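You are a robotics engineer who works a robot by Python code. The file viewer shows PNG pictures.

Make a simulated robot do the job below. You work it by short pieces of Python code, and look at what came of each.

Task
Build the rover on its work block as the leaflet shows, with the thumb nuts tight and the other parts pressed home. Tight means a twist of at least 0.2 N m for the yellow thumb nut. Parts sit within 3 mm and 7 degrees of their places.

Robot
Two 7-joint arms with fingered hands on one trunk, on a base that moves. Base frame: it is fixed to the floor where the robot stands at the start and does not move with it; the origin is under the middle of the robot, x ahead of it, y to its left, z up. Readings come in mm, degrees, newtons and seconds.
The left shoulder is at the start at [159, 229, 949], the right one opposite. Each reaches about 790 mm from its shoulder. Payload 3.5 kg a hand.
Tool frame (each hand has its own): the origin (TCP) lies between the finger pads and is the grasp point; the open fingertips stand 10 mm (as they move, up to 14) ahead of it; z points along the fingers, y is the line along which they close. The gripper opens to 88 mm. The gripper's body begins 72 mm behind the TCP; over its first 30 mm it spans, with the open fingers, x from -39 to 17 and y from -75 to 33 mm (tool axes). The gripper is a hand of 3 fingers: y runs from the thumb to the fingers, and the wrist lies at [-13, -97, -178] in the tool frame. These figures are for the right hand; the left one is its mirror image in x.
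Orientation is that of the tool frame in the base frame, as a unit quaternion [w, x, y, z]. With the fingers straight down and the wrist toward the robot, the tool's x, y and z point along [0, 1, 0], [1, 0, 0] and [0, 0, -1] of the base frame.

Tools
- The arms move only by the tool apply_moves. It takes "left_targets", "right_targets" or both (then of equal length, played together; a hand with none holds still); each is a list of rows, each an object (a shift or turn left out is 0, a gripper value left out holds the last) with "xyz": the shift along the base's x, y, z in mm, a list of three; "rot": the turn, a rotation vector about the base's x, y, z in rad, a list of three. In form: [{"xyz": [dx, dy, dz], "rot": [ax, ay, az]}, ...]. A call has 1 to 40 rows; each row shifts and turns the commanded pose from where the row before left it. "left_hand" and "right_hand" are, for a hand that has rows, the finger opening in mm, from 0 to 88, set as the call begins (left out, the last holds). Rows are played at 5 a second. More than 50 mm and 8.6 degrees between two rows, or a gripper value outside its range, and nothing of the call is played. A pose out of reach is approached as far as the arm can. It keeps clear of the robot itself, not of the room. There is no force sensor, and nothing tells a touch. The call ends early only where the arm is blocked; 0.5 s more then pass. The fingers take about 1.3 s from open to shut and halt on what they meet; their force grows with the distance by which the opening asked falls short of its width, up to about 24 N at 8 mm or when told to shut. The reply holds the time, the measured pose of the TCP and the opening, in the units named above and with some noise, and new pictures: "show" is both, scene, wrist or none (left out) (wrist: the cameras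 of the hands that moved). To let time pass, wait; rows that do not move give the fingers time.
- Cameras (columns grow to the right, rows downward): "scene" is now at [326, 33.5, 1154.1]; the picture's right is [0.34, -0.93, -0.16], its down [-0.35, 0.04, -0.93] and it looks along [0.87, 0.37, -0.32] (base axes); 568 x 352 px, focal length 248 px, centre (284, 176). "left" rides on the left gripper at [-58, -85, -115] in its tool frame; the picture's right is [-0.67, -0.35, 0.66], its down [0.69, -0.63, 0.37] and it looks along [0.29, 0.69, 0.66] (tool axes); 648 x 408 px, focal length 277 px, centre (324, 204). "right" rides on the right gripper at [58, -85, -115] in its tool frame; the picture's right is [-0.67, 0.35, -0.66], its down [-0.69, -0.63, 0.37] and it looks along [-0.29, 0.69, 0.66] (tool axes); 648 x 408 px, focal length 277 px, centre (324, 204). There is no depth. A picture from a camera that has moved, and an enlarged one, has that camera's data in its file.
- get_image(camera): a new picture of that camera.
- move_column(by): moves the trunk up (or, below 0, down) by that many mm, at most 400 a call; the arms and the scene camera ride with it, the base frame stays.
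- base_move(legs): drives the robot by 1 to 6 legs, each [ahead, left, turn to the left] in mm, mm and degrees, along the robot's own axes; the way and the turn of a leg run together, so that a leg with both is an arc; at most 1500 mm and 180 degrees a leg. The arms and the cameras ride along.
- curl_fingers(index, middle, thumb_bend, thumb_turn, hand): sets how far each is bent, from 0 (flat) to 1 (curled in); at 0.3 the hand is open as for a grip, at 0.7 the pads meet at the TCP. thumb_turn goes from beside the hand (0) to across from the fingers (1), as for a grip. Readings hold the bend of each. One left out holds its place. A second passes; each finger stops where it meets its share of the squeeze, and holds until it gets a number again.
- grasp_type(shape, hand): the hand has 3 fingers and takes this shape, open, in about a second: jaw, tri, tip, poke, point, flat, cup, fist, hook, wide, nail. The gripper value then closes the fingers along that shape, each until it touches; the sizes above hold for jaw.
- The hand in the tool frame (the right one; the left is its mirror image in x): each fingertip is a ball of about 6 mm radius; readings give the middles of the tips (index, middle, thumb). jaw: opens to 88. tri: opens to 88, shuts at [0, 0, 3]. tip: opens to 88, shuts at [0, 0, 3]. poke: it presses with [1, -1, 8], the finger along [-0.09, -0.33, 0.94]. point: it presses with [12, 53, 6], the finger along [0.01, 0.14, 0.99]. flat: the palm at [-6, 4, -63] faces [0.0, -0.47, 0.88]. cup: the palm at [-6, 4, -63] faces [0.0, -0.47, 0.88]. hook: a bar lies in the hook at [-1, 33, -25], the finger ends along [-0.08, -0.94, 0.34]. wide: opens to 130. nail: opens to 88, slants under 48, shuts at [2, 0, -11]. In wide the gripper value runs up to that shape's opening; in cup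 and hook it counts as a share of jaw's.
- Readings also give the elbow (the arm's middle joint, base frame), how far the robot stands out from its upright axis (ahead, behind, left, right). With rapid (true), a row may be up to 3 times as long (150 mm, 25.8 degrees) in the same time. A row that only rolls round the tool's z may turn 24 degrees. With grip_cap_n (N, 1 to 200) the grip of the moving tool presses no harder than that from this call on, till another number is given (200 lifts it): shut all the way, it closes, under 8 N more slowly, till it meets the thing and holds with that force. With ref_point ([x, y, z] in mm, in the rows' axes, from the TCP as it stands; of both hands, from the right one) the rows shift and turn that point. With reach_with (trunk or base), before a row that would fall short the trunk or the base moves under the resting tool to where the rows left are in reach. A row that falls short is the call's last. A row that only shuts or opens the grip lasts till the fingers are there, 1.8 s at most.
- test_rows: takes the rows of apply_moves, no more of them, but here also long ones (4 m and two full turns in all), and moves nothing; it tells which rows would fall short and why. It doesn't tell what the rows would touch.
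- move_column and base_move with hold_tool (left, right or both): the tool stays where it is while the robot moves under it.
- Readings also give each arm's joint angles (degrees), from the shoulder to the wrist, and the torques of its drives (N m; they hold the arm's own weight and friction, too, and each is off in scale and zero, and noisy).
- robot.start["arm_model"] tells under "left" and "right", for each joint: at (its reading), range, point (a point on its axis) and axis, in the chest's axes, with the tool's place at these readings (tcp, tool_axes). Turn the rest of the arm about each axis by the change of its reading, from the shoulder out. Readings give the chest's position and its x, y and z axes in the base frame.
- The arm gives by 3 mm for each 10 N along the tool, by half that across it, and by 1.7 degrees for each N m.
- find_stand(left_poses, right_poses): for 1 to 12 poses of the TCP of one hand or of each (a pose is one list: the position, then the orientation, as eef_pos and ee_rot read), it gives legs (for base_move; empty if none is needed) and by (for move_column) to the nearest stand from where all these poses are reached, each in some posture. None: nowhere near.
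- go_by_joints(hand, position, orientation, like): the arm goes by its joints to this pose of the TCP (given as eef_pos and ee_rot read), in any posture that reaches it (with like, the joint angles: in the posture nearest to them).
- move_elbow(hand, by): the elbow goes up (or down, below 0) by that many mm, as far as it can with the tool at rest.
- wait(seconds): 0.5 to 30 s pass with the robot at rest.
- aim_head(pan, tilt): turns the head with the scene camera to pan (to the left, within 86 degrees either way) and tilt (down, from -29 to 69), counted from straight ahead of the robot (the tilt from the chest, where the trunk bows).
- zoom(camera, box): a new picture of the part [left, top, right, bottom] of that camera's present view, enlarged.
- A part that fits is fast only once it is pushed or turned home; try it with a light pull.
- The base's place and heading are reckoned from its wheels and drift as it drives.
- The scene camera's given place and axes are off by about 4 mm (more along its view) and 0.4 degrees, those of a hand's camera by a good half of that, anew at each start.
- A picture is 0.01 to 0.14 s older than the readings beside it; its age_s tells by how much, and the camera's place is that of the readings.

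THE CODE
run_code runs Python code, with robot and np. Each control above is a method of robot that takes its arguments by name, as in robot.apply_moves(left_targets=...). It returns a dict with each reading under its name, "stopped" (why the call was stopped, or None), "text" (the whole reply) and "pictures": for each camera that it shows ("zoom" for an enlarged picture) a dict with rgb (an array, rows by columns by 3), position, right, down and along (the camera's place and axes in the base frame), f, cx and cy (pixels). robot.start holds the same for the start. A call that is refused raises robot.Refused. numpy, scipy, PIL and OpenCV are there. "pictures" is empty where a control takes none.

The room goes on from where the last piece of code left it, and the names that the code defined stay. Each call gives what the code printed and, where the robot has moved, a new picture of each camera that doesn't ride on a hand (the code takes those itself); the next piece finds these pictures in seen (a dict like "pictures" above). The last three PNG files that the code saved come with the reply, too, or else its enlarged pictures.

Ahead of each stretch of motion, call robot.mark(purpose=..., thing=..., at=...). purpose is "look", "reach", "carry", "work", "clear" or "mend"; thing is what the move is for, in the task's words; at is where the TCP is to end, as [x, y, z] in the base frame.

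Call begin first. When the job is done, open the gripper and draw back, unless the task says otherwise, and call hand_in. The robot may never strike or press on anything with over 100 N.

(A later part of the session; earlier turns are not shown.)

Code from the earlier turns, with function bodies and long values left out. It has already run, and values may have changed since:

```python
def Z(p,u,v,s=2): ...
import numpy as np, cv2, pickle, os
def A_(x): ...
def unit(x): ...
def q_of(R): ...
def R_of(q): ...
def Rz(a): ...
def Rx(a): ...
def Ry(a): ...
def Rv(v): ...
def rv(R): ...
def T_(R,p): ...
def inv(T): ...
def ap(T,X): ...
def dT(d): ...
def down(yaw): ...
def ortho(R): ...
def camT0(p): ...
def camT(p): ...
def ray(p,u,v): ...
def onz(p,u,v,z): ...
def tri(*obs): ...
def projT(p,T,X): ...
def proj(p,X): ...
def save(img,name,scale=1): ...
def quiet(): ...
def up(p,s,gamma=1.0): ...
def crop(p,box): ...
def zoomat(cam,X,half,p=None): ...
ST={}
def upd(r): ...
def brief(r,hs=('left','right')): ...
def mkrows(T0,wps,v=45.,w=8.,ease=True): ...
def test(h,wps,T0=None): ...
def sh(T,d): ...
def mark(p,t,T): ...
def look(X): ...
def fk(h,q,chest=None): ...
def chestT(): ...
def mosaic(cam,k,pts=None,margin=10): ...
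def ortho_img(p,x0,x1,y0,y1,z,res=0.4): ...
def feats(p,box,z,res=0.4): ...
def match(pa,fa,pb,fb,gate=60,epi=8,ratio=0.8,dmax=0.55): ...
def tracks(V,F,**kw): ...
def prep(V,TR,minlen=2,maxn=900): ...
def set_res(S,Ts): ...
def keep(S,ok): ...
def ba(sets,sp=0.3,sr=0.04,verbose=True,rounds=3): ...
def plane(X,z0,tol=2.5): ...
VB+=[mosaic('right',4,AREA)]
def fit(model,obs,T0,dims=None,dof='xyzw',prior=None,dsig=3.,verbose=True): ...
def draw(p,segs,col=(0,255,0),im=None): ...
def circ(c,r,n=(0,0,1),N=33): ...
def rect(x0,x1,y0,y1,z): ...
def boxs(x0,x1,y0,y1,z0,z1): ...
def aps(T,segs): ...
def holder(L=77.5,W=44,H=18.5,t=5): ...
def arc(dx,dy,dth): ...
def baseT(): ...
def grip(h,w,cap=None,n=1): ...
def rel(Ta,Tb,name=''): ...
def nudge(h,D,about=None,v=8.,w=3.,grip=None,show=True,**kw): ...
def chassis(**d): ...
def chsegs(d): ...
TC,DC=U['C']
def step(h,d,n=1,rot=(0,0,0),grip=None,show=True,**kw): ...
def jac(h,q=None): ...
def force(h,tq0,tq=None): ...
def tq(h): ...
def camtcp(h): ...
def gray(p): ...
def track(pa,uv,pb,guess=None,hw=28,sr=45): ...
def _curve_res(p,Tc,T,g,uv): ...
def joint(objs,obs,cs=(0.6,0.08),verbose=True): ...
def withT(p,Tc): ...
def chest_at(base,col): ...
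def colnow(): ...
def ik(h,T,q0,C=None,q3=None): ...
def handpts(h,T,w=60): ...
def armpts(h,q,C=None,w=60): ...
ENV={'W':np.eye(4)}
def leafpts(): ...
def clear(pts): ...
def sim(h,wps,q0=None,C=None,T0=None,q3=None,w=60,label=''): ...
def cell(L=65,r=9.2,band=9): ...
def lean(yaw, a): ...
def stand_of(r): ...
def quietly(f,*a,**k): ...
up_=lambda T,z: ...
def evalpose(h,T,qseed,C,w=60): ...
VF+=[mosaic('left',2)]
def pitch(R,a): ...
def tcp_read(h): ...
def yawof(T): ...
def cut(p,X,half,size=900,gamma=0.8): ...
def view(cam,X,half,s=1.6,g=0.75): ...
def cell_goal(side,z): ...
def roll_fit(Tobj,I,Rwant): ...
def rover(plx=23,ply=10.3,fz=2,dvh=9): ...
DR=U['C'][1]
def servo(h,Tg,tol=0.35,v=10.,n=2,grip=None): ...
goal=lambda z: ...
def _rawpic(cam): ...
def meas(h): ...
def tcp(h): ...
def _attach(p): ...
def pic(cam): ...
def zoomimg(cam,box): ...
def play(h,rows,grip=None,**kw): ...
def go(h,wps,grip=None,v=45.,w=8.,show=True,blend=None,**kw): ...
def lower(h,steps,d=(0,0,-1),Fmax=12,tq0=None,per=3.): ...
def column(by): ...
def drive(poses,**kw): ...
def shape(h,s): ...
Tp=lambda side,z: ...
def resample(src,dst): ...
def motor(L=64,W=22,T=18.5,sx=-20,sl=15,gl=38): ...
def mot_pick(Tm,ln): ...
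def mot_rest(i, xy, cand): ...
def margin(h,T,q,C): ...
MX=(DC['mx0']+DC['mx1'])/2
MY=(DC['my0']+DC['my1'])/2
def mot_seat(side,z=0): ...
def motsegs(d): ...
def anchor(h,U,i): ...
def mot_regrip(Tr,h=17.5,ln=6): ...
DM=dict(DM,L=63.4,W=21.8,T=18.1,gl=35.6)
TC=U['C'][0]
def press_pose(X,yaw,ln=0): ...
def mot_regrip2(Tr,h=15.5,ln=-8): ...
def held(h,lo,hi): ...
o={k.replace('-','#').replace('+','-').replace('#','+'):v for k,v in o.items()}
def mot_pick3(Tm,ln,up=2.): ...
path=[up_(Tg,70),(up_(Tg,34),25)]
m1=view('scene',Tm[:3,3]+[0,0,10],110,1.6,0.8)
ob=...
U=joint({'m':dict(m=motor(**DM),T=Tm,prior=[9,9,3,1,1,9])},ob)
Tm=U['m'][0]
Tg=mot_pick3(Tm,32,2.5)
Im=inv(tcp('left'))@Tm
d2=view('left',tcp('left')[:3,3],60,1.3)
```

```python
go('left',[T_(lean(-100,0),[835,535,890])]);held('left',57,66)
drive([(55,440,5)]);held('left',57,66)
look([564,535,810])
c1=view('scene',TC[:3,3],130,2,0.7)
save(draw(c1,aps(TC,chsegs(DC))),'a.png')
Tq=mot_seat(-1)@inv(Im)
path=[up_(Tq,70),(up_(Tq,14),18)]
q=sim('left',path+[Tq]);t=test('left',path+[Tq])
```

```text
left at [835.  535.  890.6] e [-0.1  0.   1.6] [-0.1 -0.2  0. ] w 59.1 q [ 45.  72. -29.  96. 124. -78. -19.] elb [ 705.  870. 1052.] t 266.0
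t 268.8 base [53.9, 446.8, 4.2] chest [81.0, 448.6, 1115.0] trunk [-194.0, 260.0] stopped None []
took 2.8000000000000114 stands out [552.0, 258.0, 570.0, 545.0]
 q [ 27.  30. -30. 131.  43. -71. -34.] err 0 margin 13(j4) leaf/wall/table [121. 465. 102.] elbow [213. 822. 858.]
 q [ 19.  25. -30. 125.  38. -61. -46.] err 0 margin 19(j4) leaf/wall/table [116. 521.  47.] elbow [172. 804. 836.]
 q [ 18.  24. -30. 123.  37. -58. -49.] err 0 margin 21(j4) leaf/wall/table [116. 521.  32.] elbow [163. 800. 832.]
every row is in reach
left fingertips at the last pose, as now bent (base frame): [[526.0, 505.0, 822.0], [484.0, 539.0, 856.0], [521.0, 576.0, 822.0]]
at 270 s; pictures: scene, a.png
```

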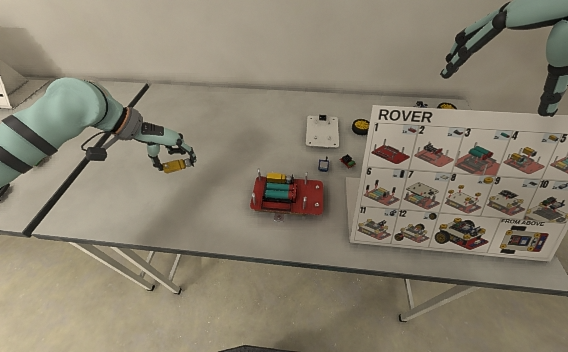

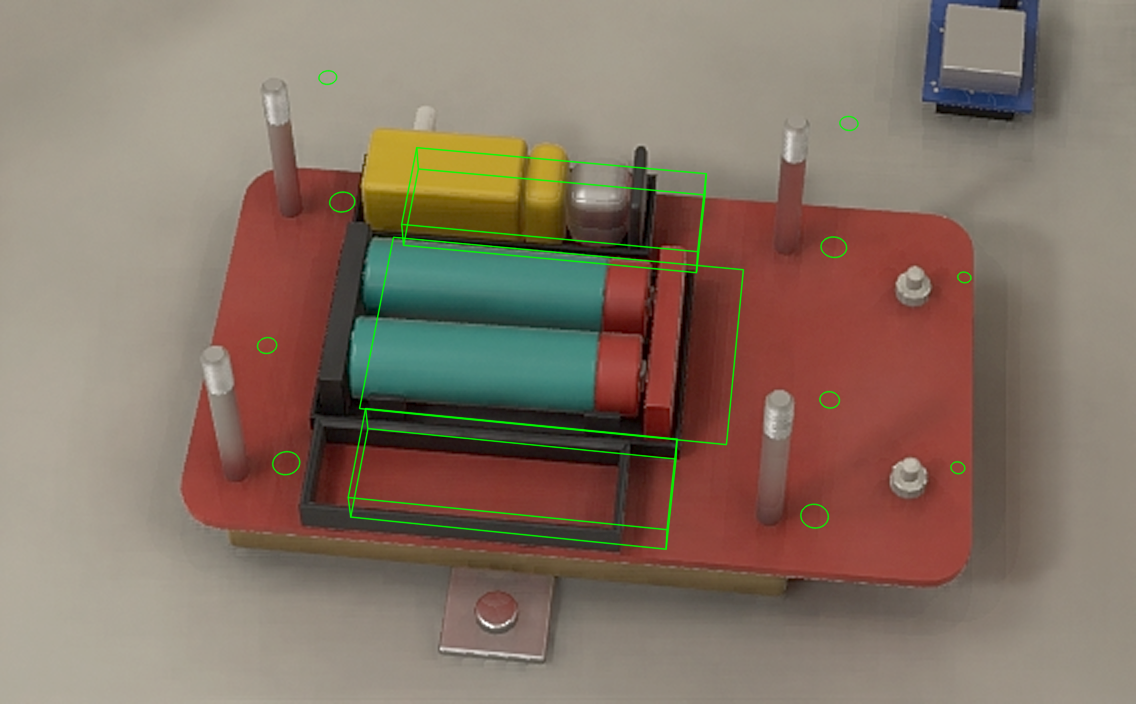

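```python
TC_ref=T_(Rz(-86.9),[564.1,535.2,810.2])
def regC(p,o,model=None,zs=0.5):
    global TC
    T0=T_(Rz(yawof(TC)),[TC[0,3],TC[1,3],809.6])
    U=joint({'C':dict(m=model or rover(**DR),T=T0,prior=[50,50,zs,.1,.1,9])},[(p,{'C':o})],cs=(.3,.05));TC=U['C'][0]
    ENV['W']=T_(Rz(yawof(TC)),TC[:3,3])@inv(TC_ref);return TC
regC(c1,{'srL':(274,86),'sfL':(796,123),'srR':(214,354),'sfR':(779,398),'pL':(915,271),'pR':(911,463),'mroR':(301,505),'mfoR':(622,530),'mrobR':(299,524),'mfobR':(620,550),'mfiR':(630,447),'HrtoR':(670,407),'HrtoL':(685,248)})
Tq=mot_seat(-1)@inv(Im)
mark('carry','motor',Tq)
go('left',[up_(Tq,70),(up_(Tq,15),18)]);held('left',57,66)
Xs=mot_seat(-1,8)[:3,3]
c1=view('scene',Xs+[10,0,0],85,2);save(c1,'a.png')
d2=view('left',Xs,70,2);save(d2,'b.png')
```

```text
C [560.44 546.65 809.55] [  0.02  -0.02 -85.38] sd [0.61 0.7  0.45 0.1  0.1  0.13] 
 rms 0.56 [('s0.mfiR', 1.46), ('s0.mrobR', 0.97), ('s0.pL', 0.58)] cam dev [0.01]
left at [518.8 549.5 839.2] e [-0.1 -0.7 -0.5] [ 0.2 -0.1 -0.2] w 58.9 q [ 29.  42. -43. 128.  28. -54. -22.] elb [210. 874. 893.] t 273.2
at 273 s; pictures: scene, a.png, b.png
```

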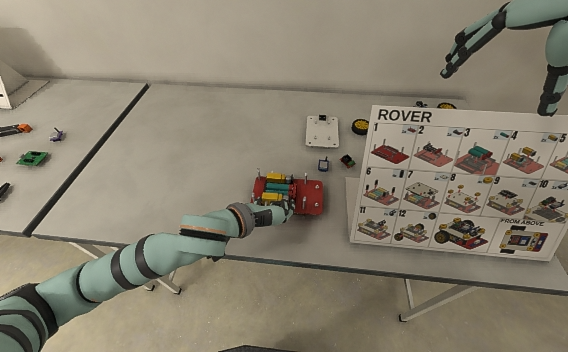

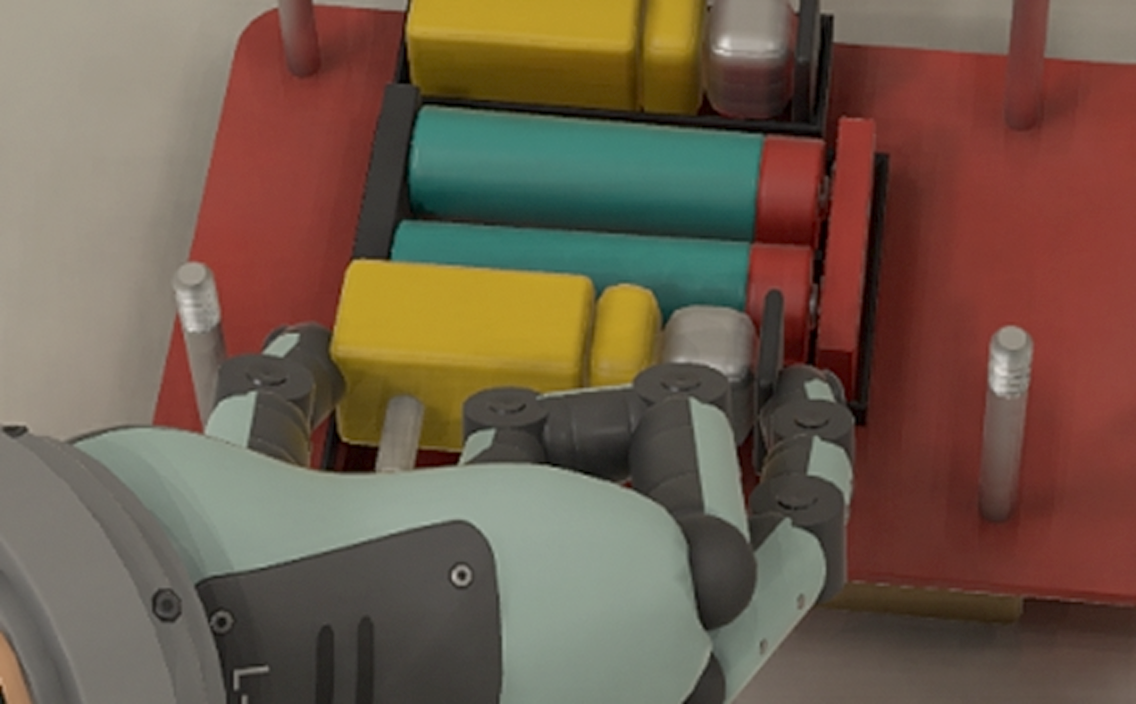

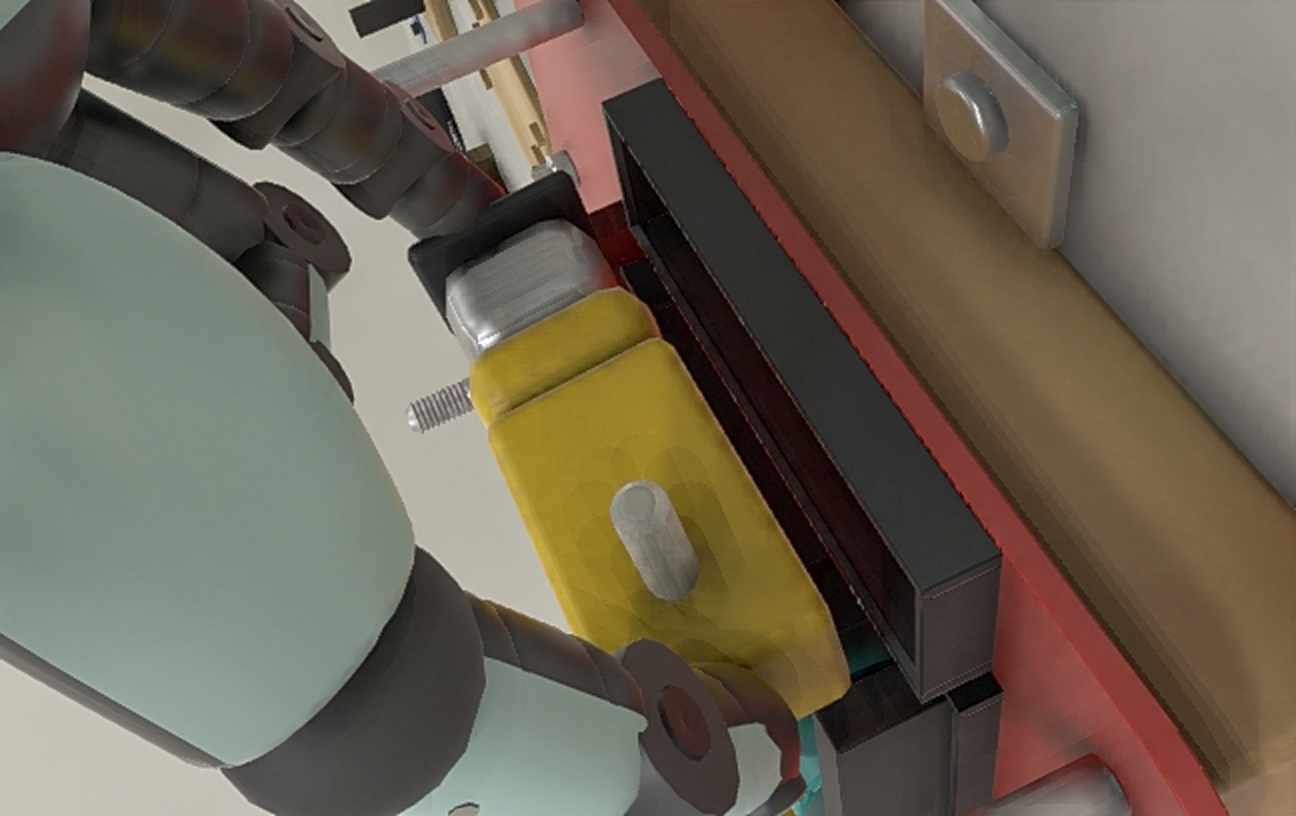

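```python
o1={'C':{'srR':(192,274),'sfR':(1012,338),'HrtoL':(875,119),'HrtoR':(854,352),'hfL':(889,155),'mfoL':(833,15),'HbtoL':(388,84)},
 'm':{'g+b':(350,258),'g+t':(329,352),'g-t':(341,444),'m+b':(595,275),'c+b':(782,290)}}
o2={'C':{'mfoR':(603,101),'mfobR':(662,78),'mroR':(920,592),'mrobR':(1002,553),'mriR':(922,702),'sfL':(411,418)},
 'm':{'c+t':(406,252),'c-t':(570,167),'m+t':(485,428),'m-t':(666,334),'g-t':(833,615),'g-b':(853,690),'shaft':(634,500)}}
U=joint({'C':dict(m=rover(**DR),T=TC,prior=[2,2,1,.2,.2,.5]),'m':dict(m=motor(**DM),T=tcp('left')@Im)},[(c1,o1),(d2,o2)])
D=inv(U['C'][0])@U['m'][0]@inv(T_(Rx(90),[0,0,0]));print(D[:3,3]-[MX,-MY,11],np.degrees(rv(D[:3,:3])))
quiet()
```

```text
C [560.22 546.89 809.6 ] [  0.02   0.08 -85.5 ] sd [0.78 0.8  0.67 0.12 0.12 0.12] 
m [525.85 551.16 834.4 ] [ 84.25   0.71 -84.56] sd [0.77 0.68 0.78 0.61 0.32 0.25] 
 rms 0.33 [('l1.shaft', 0.71), ('s0.HrtoL', 0.6), ('s0.m+b', 0.58)] cam dev [0.71 0.56]
[ 0.46  3.4  13.81] [-5.78  0.58  0.97]
at 273 s; pictures: q.png
```

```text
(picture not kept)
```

```python
TC=U['C'][0];Tn=anchor('left',U,1);Im=inv(Tn)@U['m'][0]
go('left',[mot_seat(-1,10)@inv(Im)],v=6,w=3)
c1b=view('scene',Xs+[10,0,0],85,2);d2b=view('left',Xs,70,2)
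def retrack(pa,oo,pb,Ta,Tb,models,hw=22,sr=30,smin=0.8):
    """carry clicked points from picture pa to pb; Ta,Tb: object poses expected in each"""
    out={}
    for k,o in oo.items():
        out[k]={}
        for n,uv in o.items():
            X=A_(models[k][n])
            if X.ndim!=1: continue
            g=A_(uv)+proj(pb,ap(Tb[k],X))-proj(pa,ap(Ta[k],X));H_,W_=pb['rgb'].shape[:2]
            if not(hw<g[0]<W_-hw and hw<g[1]<H_-hw): continue
            q,s=track(pa,uv,pb,g,hw,sr)
            if s>smin: out[k][n]=q
    return out
open('lib14.py','a').write('\n'+__import__('inspect').getsource(retrack) if 0 else '')
Ms_={'C':rover(**DR),'m':motor(**DM)};Ta={'C':TC,'m':U['m'][0]};Tb={'C':TC,'m':tcp('left')@Im}
n1=retrack(withT(c1,U['cams'][0]),o1,c1b,Ta,Tb,Ms_);n2=retrack(withT(d2,U['cams'][1]),o2,d2b,Ta,Tb,Ms_);print([{k:list(v) for k,v in n.items()} for n in (n1,n2)])
U2=joint({'C':dict(m=rover(**DR),T=TC,prior=[1,1,1,.2,.2,.3]),'m':dict(m=motor(**DM),T=Tb['m'],prior=[3,3,3,3,2,2])},[(c1b,n1),(d2b,n2)])
D=inv(U2['C'][0])@U2['m'][0]@inv(T_(Rx(90),[0,0,0]));print(D[:3,3]-[MX,-MY,11],np.degrees(rv(D[:3,:3])))
save(d2b,'b.png',0.7)
```

```text
anchor shift [-0.52 -0.54  0.5 ]
left at [514.3 549.3 835.1] e [ 0.7 -0.6  0.2] [0.2 0.2 0.1] w 58.9 q [ 25.  42. -44. 127.  18. -47. -25.] elb [194. 873. 882.] t 273.9
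[{'C': ['srR', 'sfR', 'HrtoL', 'HrtoR', 'hfL', 'HbtoL'], 'm': ['g+b', 'g+t', 'g-t', 'm+b']}, {'C': ['mfoR', 'mfobR', 'mroR', 'mrobR', 'mriR', 'sfL'], 'm': ['c+t', 'm+t', 'm-t', 'g-t', 'g-b']}]
C [560.21 546.77 809.27] [  0.14   0.03 -85.61] sd [0.63 0.65 0.69 0.14 0.12 0.12] 
m [522.77 551.64 830.73] [ 90.    -0.34 -86.44] sd [0.63 0.7  0.64 0.65 0.33 0.22] 
 rms 0.61 [('l1.m+t', 2.23), ('l1.mfoR', 0.79), ('s0.m+b', 0.78)] cam dev [0.53 0.9 ]
[-0.29  0.41 10.54] [-0.14 -0.37 -0.83]
at 274 s; pictures: scene, b.png
```

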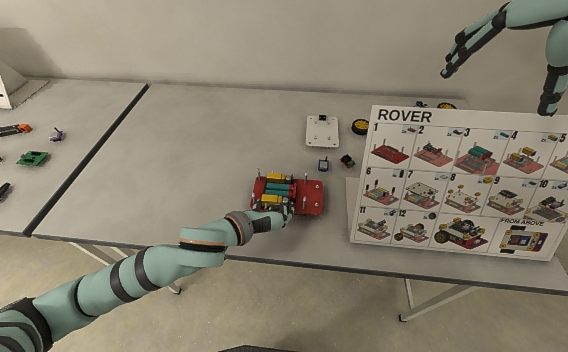

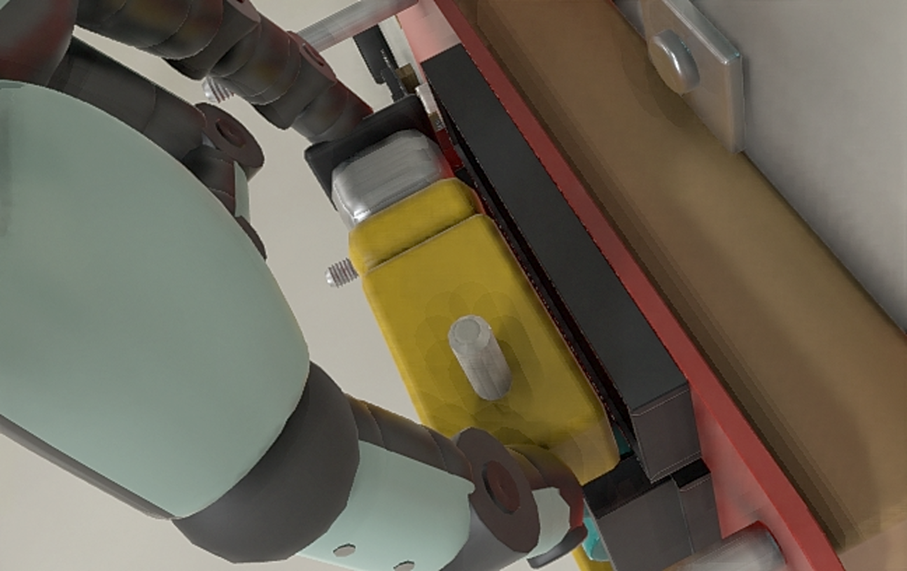

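```python
TC=U2['C'][0];Tn=anchor('left',U2,1);Im=inv(Tn)@U2['m'][0]
go('left',[mot_seat(-1,8.5)@inv(Im)],v=6,w=3,show=False)
tq0,s=lower('left',[4,3,3,2],Fmax=5);print(ST['left_fingertips'])
d2=view('left',Xs,70,1.4);save(d2,'b.png')
```

```text
anchor shift [-0.07  0.18  0.14]
 cmd 4.0 lag 0.5 F [ 1.3 -1.3 -1. ] w 58.9
 cmd 7.0 lag -0.4 F [ 0.5 -1.2 -0.9] w 58.9
 cmd 10.0 lag 1.0 F [ 0.3 -1.6 -2.3] w 58.9
 cmd 12.0 lag 1.9 F [ 1.  -2.5 -5.7] w 58.9
[[0.3, 34.5, 2.8], [8.3, -2.2, -49.3], [2.1, -36.7, 2.2]]
at 277 s; pictures: scene, b.png
```

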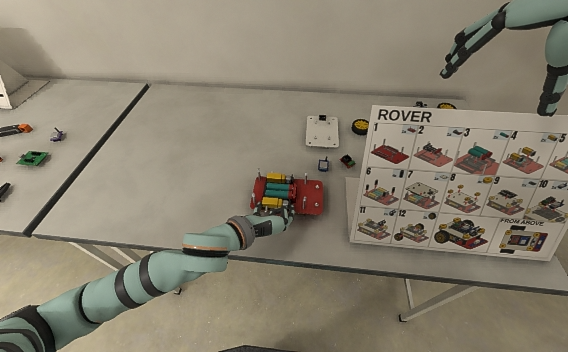

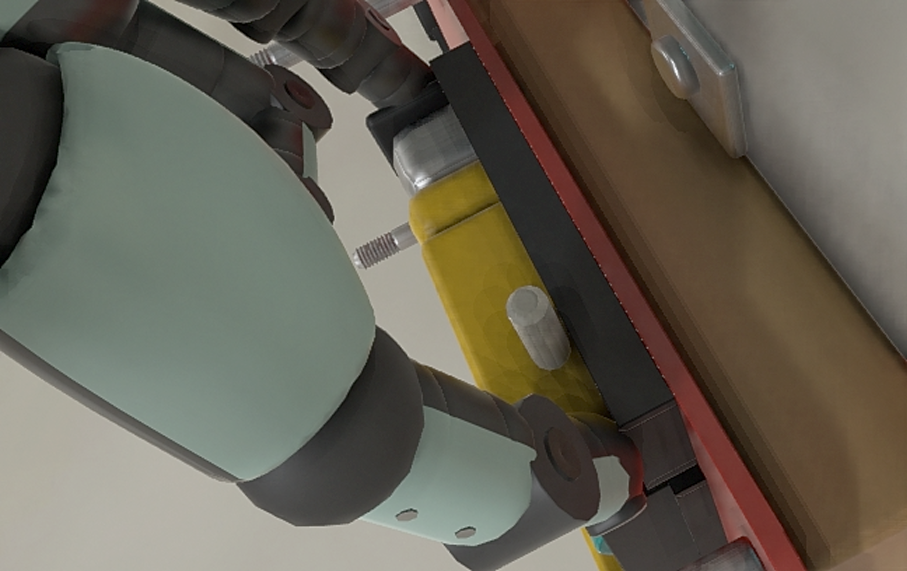

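```python
step('left',[0,0,3],1,show=False)
grip('left',67)
Tp_=T_(lean(yawof(TC),-25),ap(TC,[MX-6,-MY-1,22+7+7]))
mark('work','motor',Tp_)
go('left',[(sh(tcp('left'),[-14,0,18]),10),Tp_],v=12)
grip('left',0,10)
tq0,s=lower('left',[7,4,3,2],Fmax=16)
step('left',[0,0,s+6],3,show=False)
d2=view('left',Xs,70,1.6);save(d2,'b.png')
```

```text
width 65.3 tips [[0.2, 39.1, 2.3], [7.9, -3.4, -44.4], [-0.6, -39.3, 2.4]] pos [513.6, 547.2, 824.4] None
left at [520.9 557.2 845.2] e [ 2.   0.8 -0. ] [-0.2 -0.2 -0. ] w 66.0 q [ 48.  49. -43. 118.  78. -69. -13.] elb [290. 884. 966.] t 281.0
width 0.1 tips [[-1.1, 4.2, 4.1], [8.4, -3.2, -40.5], [-0.7, -6.0, 3.0]] pos [523.8, 557.9, 845.6] None
 cmd 7.0 lag 4.0 F [ 2.1 -0.9 -6. ] w 0.1
 cmd 11.0 lag 7.1 F [ -0.6  -0.5 -13.3] w 0.1
 cmd 14.0 lag 9.4 F [ -1.7   0.4 -19.3] w 0.1
at 288 s; pictures: scene, b.png
```

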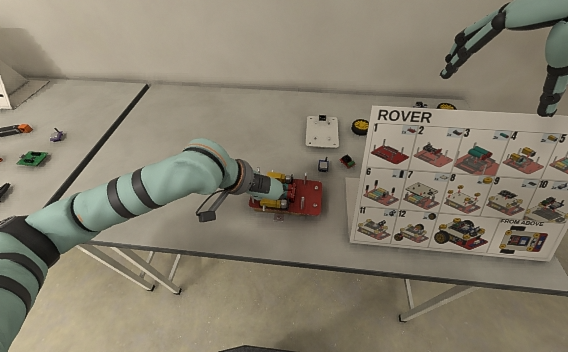

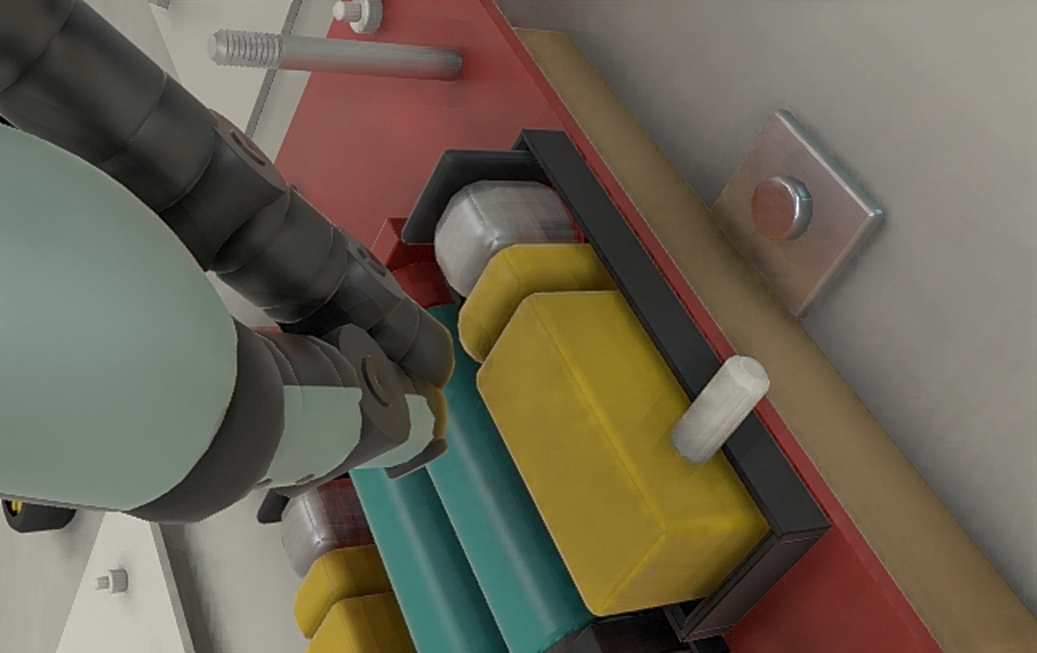

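```python
o2={'C':{'mfoR':(522,129),'mfobR':(564,131),'mroR':(779,535),'mrobR':(831,525),'mriR':(682,642),'sfR':(212,47),'pR':(337,11)},
 'm':{'c+t':(446,149),'c+b':(398,240),'m+t':(530,293),'m+b':(474,378),'g+t':(664,537),'g+b':(594,619),'shaft':(751,372)}}
U=joint({'C':dict(m=rover(**DR),T=TC,prior=[2,2,1,.2,.2,1]),'m':dict(m=motor(**DM),T=mot_seat(-1),prior=[.6,4,.4,2,1,2])},[(d2,o2)])
D=inv(U['C'][0])@U['m'][0]@inv(T_(Rx(90),[0,0,0]));print(D[:3,3]-[MX,-MY,11],np.degrees(rv(D[:3,:3])))
b1=cut(VB[4],[925,40,785],65,900);save(b1,'a.png')
b2=cut(VB[5],[925,40,785],65,900);save(b2,'b.png')
save(np.hstack([ortho_img(VF[1],740,1070,-30,270,795,0.5),ortho_img(VB[2],740,1070,-30,270,795,0.5)]),'c.png')
```

```text
C [560.27 546.59 809.38] [  0.1    0.04 -87.88] sd [0.88 0.66 0.77 0.19 0.17 0.2 ] 
m [522.4  552.22 820.09] [ 89.52  -0.04 -87.72] sd [0.83 0.86 0.39 0.68 0.43 0.44] 
 rms 0.32 [('l0.g+t', 0.58), ('l0.c+b', 0.47), ('l0.m+b', 0.46)] cam dev [3.37]
[ 0.42 -0.3  -0.22] [-0.58 -0.08  0.16]
at 288 s; pictures: a.png, b.png, c.png
```

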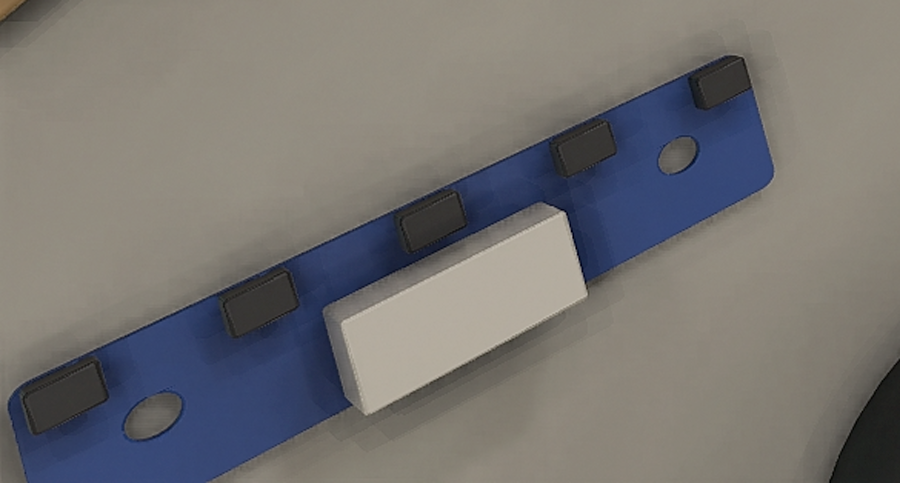

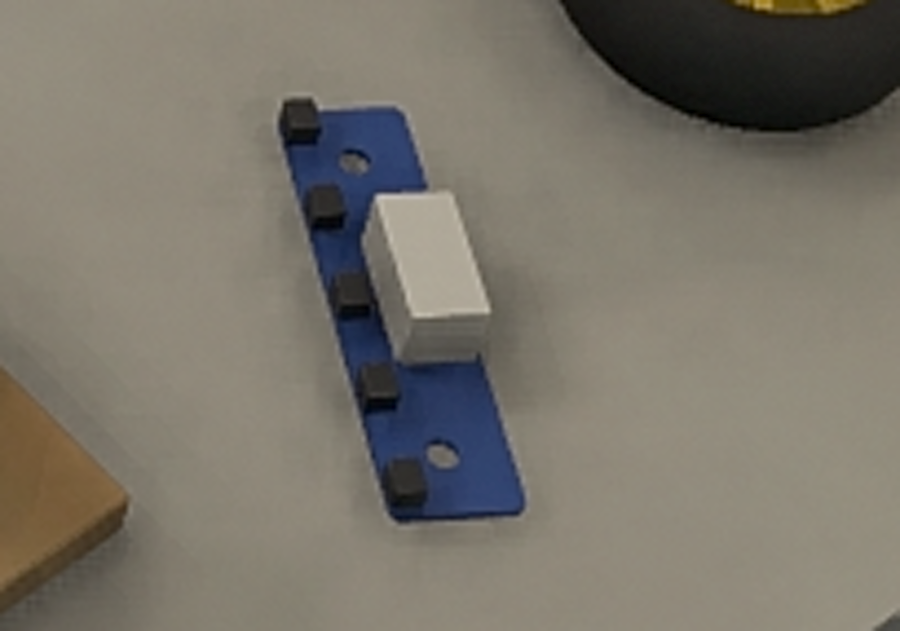

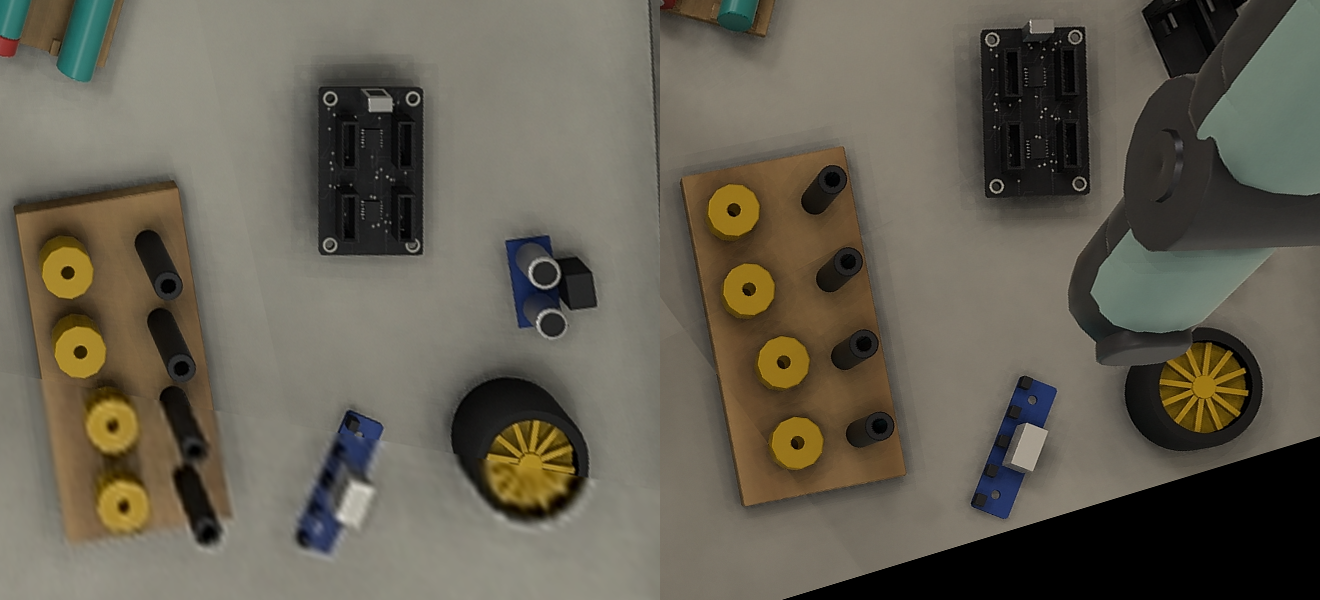

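```python
TC=U['C'][0]
def bar(hy=25.7,bx0=-8,bx1=2,by=11,bh=9):
    return {'hL':[0,hy,0],'hR':[0,-hy,0],'wfL':[bx1,by,bh],'wfR':[bx1,-by,bh],'wrL':[bx0,by,bh],'wrR':[bx0,-by,bh],'wfLb':[bx1,by,0],'wfRb':[bx1,-by,0],'wrLb':[bx0,by,0],'wrRb':[bx0,-by,0]}
# bar frame: x toward the black sensors, origin on the board's top between the holes; the near end (toward the table's end) is +y
ob=[(b1,{'b':{'hL':(153,416),'hR':(678,155),'wfL':(342,320),'wfR':(566,212),'wrR':(589,295),'wrL':(367,415),'wfLb':(322,311)}}),
    (b2,{'b':{'hL':(442,455),'hR':(354,161),'wfL':(411,317),'wfR':(375,195),'wrR':(452,192),'wrL':(490,312),'wfLb':(401,361),'wrLb':(478,357)}})]
U=joint({'b':dict(m=bar,T=T_(Rz(160),[920,50,781]),dims=dict(hy=25.7,bx0=-8,bx1=2,by=11,bh=9),dof='xyzw',dsig=4)},ob,cs=(.5,.05))
TBAR_B,DBAR=U['b']
# spacers and nuts from three views of stand B
def opx(p,u,v,x0=740,y1=270,res=0.5,z=795): return proj(p,[x0+u*res,y1-v*res,z])
o5=ortho_img(VB[5],740,900,0,220,805,0.3);o4=ortho_img(VB[4],740,900,0,220,805,0.3);o0=ortho_img(VB[0],740,900,0,220,805,0.3)
save(np.hstack([o5,o4,o0]),'a.png')
```

```text
b [922.48  49.17 779.99] [  0.     0.   158.85] sd [0.71 0.72 1.8  0.22] {'hy': 26.17, 'bx0': -9.07, 'bx1': 2.58, 'by': 10.93, 'bh': 10.81}
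 rms 0.32 [('r0.wfL', 0.53), ('s1.hL', 0.49), ('s1.wfLb', 0.4)] cam dev [0.2  0.18]
at 288 s; pictures: a.png
```

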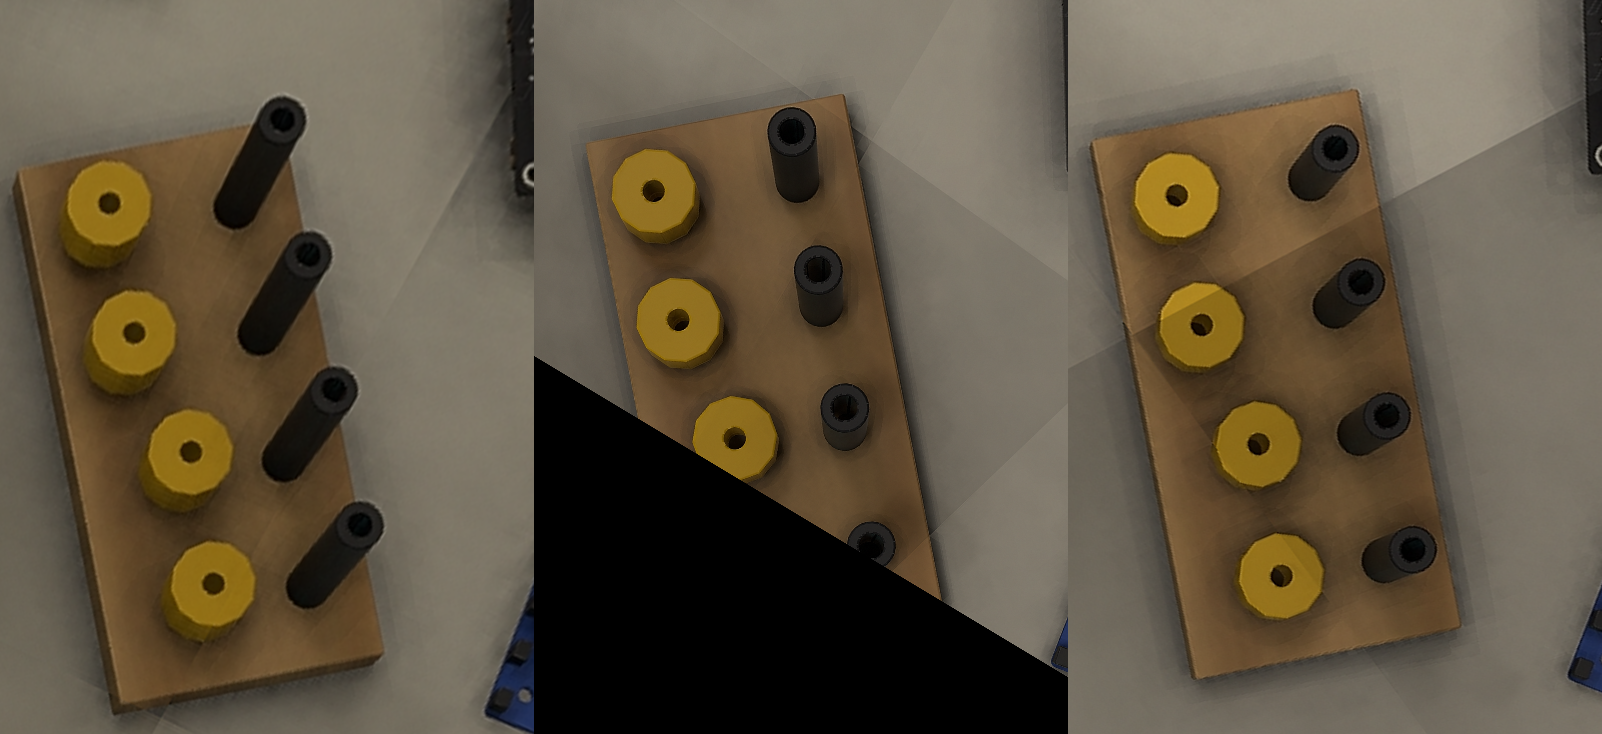

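```python
def t3(a,b,c):
    O=[]
    for p,uv,off in ((VB[5],a,0),(VB[4],b,534),(VB[0],c,1068)):
        if uv: O.append((p,*proj(p,[740+(uv[0]-off)*0.3,220-uv[1]*0.3,805])))
    return tri(*O)
NB=[t3(*o) for o in [((109,202),(654,190),(1177,194)),((134,332),(678,319),(1202,324)),((191,451),(735,438),(1258,443)),((213,582),None,(1281,575))]]
SPB=[t3(*o) for o in [((282,119),(791,130),(1336,147)),((308,253),(818,269),(1362,281)),((334,388),(845,406),(1387,414)),((361,523),(871,545),(1413,549))]]
TRB=[t3(*o) for o in [((19,170),(586,143),(1094,141)),(None,(843,94),(1358,89)),((383,653),None,(1461,626)),((119,707),None,(1198,676))]]
for L_ in (NB,SPB,TRB): print([(x_.round(1).tolist(),max(e)) for x_,e in L_])
# stand B frame -> reference frame, by the main board's holes
hb=A_([[906,250.5],[948,251.5],[907.5,177],[949.5,178]]);hr=A_([[905,221],[946.5,221],[905,147.5],[946.5,147.5]])
def rigid2(a,b):
    ca,cb=a.mean(0),b.mean(0);H=(a-ca).T@(b-cb);t=np.degrees(np.arctan2(H[0,1]-H[1,0],H[0,0]+H[1,1]));R=Rz(t);return T_(R,np.r_[cb-R[:2,:2]@ca,0])
B2R=rigid2(hb,hr)
NUTS=ap(B2R,[n[0] for n in NB]);SPCS=ap(B2R,[n[0] for n in SPB]);TRAY=ap(B2R,[n[0] for n in TRB]);TBAR=B2R@TBAR_B
print(NUTS,SPCS,TBAR[:3,3],yawof(TBAR))
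Wkeep=ENV['W'];ENV['W']=np.eye(4)
def bar_grip(Tb,ln=-12): 
    R_=lean(yawof(Tb)+90,ln);return T_(R_,ap(Tb,[-3.2,0,7.5])-R_@A_([0.3,-0.8,3]))
tests={'bar':bar_grip(TBAR),'sp4':T_(lean(-100,0),SPCS[3]),'n4':T_(lean(-100,0),NUTS[3]),'n1':T_(lean(-100,0),NUTS[0]),'wheel':T_(lean(-100,-35),[1010,42,795])}
for b,col in (((262,430,-55),115),((265,380,-45),115),((268,330,-35),115),((268,330,-55),115),((270,280,-35),140)):
    C=chest_at(b,col);o=[]
    for n,T in tests.items():
        m,q,c=margin('left',T,[70,50,-50,60,100,-60,-20],C);o.append(f"{n}: m{m:.0f} q4 {q[3]:.0f} leaf {c[0]:.0f}")
    print(b,fk('left',q,C)[1][1].round(0),o)
ENV['W']=Wkeep
quiet()
```

```text
[([774.5, 164.4, 798.9], 1.18), ([782.0, 125.0, 798.9], 1.11), ([799.3, 88.9, 798.4], 1.18), ([805.1, 47.7, 801.1], 0.4)]
[([817.6, 172.5, 819.5], 1.27), ([825.3, 133.2, 819.3], 1.09), ([833.0, 94.4, 818.5], 1.21), ([840.5, 54.6, 818.9], 1.2)]
[([750.7, 184.1, 787.2], 1.44), ([832.0, 199.6, 788.4], 1.1), ([863.6, 33.3, 787.6], 0.41), ([783.0, 18.1, 784.2], 0.22)]
[[771.48 137.69 798.94]
 [778.14  98.12 798.88]
 [794.66  61.68 798.43]
 [799.63  20.36 801.09]] [[814.78 144.82 819.47]
 [821.58 105.43 819.29]
 [828.48  66.41 818.48]
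 [835.14  26.53 818.94]] [916.97  19.32 779.99] 157.63796816856126
(262, 430, -55) [ 514.  486. 1069.] ['bar: m41 q4 43 leaf -6', 'sp4: m58 q4 71 leaf 16', 'n4: m65 q4 77 leaf 16', 'n1: m37 q4 107 leaf 63', 'wheel: m51 q4 53 leaf 16']
(265, 380, -45) [ 503.  478. 1070.] ['bar: m39 q4 41 leaf -17', 'sp4: m59 q4 70 leaf 7', 'n4: m66 q4 76 leaf 10', 'n1: m38 q4 106 leaf 60', 'wheel: m49 q4 51 leaf 7']
(268, 330, -35) [ 486.  467. 1071.] ['bar: m34 q4 36 leaf -33', 'sp4: m59 q4 68 leaf -4', 'n4: m60 q4 75 leaf -2', 'n1: m40 q4 104 leaf 56', 'wheel: m44 q4 46 leaf -10']
(268, 330, -55) [ 519.  389. 1066.] ['bar: m47 q4 74 leaf -51', 'sp4: m50 q4 94 leaf -41', 'n4: m44 q4 100 leaf -43', 'n1: m22 q4 122 leaf -2', 'wheel: m66 q4 78 leaf -40']
(270, 280, -35) [ 479.  424. 1098.] ['bar: m44 q4 46 leaf -51', 'sp4: m59 q4 75 leaf -29', 'n4: m63 q4 81 leaf -26', 'n1: m37 q4 107 leaf 36', 'wheel: m50 q4 52 leaf -36']
at 288 s; pictures: q.png
```

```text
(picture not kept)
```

```python
import os, time
import inspect
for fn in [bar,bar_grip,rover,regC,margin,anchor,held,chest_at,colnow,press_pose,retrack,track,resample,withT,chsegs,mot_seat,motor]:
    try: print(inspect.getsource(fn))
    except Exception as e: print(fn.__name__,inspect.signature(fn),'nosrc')
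print(DBAR,DC,DR,DM)
print(ST)
S=mosaic('scene',3);save(up(S,1,0.8),'a.png')
```

```text
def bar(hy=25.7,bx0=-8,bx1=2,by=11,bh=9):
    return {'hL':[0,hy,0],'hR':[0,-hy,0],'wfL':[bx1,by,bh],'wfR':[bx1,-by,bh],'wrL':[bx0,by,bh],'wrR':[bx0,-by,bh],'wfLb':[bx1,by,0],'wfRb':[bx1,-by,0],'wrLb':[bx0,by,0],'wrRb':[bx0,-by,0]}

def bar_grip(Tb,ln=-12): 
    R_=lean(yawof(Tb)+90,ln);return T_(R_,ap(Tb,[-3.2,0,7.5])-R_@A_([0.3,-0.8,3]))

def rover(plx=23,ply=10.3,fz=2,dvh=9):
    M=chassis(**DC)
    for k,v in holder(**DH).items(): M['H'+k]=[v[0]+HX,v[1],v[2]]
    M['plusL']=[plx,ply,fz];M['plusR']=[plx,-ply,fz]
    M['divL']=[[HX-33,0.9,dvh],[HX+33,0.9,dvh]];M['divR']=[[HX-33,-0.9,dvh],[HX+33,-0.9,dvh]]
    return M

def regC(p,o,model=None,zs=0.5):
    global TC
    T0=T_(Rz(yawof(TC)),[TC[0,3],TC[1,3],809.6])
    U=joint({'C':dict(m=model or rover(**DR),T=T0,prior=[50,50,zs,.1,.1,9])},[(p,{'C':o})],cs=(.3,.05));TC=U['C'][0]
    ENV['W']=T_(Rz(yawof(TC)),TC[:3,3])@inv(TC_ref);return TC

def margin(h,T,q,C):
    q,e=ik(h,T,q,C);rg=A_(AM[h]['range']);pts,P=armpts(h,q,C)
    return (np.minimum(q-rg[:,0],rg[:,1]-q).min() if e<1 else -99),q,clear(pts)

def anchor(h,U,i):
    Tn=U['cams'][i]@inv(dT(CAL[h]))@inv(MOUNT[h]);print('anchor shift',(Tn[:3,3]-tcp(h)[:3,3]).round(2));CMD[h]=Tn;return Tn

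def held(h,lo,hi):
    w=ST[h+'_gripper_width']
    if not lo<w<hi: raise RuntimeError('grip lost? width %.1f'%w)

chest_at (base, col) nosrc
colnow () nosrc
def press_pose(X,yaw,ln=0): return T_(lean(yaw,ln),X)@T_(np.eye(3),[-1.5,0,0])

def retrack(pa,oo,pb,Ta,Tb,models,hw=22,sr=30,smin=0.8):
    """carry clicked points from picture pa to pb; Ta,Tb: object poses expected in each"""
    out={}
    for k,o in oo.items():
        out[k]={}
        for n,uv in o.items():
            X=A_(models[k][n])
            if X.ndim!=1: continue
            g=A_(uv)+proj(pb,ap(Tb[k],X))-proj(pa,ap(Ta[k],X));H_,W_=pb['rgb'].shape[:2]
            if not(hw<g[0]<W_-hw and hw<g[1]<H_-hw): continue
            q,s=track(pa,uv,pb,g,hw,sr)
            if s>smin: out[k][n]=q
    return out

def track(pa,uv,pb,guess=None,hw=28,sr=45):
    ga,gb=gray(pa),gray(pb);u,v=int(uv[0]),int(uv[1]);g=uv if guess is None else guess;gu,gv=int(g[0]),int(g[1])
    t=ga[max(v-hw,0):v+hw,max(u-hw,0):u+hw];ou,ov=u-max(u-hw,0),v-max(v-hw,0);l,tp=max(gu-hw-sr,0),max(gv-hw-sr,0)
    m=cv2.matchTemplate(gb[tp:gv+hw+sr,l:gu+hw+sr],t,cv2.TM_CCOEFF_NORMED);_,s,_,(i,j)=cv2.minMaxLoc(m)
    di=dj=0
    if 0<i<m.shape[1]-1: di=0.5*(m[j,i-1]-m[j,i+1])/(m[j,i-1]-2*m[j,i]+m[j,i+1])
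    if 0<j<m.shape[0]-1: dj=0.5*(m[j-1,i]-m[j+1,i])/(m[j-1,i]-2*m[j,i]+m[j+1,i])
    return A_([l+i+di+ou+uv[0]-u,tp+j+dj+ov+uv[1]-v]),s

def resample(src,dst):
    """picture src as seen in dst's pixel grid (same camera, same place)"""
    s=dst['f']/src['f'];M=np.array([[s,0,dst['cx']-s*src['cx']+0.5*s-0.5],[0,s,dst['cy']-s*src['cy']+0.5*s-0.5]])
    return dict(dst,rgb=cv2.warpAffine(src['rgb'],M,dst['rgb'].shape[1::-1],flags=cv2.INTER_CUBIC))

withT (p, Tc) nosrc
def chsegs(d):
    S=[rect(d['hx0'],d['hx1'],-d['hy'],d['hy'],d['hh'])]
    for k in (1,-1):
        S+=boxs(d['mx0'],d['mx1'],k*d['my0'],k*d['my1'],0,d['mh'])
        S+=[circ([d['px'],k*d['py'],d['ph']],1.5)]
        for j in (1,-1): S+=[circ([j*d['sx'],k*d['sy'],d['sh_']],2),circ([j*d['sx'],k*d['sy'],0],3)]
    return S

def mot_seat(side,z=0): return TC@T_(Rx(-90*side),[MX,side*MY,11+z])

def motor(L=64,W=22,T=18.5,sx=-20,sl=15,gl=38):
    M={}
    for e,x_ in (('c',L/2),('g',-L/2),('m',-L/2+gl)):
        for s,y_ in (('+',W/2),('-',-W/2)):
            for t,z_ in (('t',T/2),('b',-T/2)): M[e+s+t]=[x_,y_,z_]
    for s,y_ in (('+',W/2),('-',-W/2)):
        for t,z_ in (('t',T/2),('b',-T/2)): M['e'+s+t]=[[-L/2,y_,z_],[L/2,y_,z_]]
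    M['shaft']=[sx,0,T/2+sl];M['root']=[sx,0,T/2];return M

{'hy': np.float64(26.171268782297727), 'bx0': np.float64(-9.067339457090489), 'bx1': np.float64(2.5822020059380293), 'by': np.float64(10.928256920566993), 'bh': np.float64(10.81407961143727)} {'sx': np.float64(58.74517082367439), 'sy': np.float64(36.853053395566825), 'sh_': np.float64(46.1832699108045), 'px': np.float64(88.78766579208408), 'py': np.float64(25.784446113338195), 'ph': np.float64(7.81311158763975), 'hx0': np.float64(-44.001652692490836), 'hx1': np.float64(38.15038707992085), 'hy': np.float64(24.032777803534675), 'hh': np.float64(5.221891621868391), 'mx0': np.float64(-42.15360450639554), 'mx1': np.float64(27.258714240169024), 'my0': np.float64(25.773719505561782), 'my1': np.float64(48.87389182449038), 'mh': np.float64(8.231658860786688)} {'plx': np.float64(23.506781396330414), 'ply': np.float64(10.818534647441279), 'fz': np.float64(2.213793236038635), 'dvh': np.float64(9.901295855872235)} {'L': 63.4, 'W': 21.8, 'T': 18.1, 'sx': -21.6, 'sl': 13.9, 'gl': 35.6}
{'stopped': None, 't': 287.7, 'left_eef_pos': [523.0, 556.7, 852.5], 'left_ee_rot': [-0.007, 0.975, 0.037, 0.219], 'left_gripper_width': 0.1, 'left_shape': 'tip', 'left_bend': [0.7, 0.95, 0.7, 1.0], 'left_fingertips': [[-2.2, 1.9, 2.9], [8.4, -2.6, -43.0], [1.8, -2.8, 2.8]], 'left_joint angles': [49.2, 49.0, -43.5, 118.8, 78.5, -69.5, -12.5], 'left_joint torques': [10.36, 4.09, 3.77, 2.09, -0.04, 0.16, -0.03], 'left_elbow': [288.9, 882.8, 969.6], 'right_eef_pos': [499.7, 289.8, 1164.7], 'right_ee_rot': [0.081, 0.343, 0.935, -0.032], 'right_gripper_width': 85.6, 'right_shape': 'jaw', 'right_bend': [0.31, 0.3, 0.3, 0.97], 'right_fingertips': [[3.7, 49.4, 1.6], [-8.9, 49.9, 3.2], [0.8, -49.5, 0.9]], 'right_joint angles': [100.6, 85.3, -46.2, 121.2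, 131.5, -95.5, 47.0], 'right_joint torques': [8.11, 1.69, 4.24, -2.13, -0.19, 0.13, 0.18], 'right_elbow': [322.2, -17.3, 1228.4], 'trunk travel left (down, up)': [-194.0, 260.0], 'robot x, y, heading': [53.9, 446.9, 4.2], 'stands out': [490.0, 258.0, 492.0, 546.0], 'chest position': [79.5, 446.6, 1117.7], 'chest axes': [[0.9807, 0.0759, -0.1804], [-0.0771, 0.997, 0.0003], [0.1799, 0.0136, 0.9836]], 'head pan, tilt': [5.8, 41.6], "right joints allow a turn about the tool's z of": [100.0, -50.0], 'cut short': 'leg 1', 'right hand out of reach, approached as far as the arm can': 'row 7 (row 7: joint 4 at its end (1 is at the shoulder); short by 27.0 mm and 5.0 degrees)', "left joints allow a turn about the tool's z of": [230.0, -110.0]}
at 294 s; pictures: a.png
```

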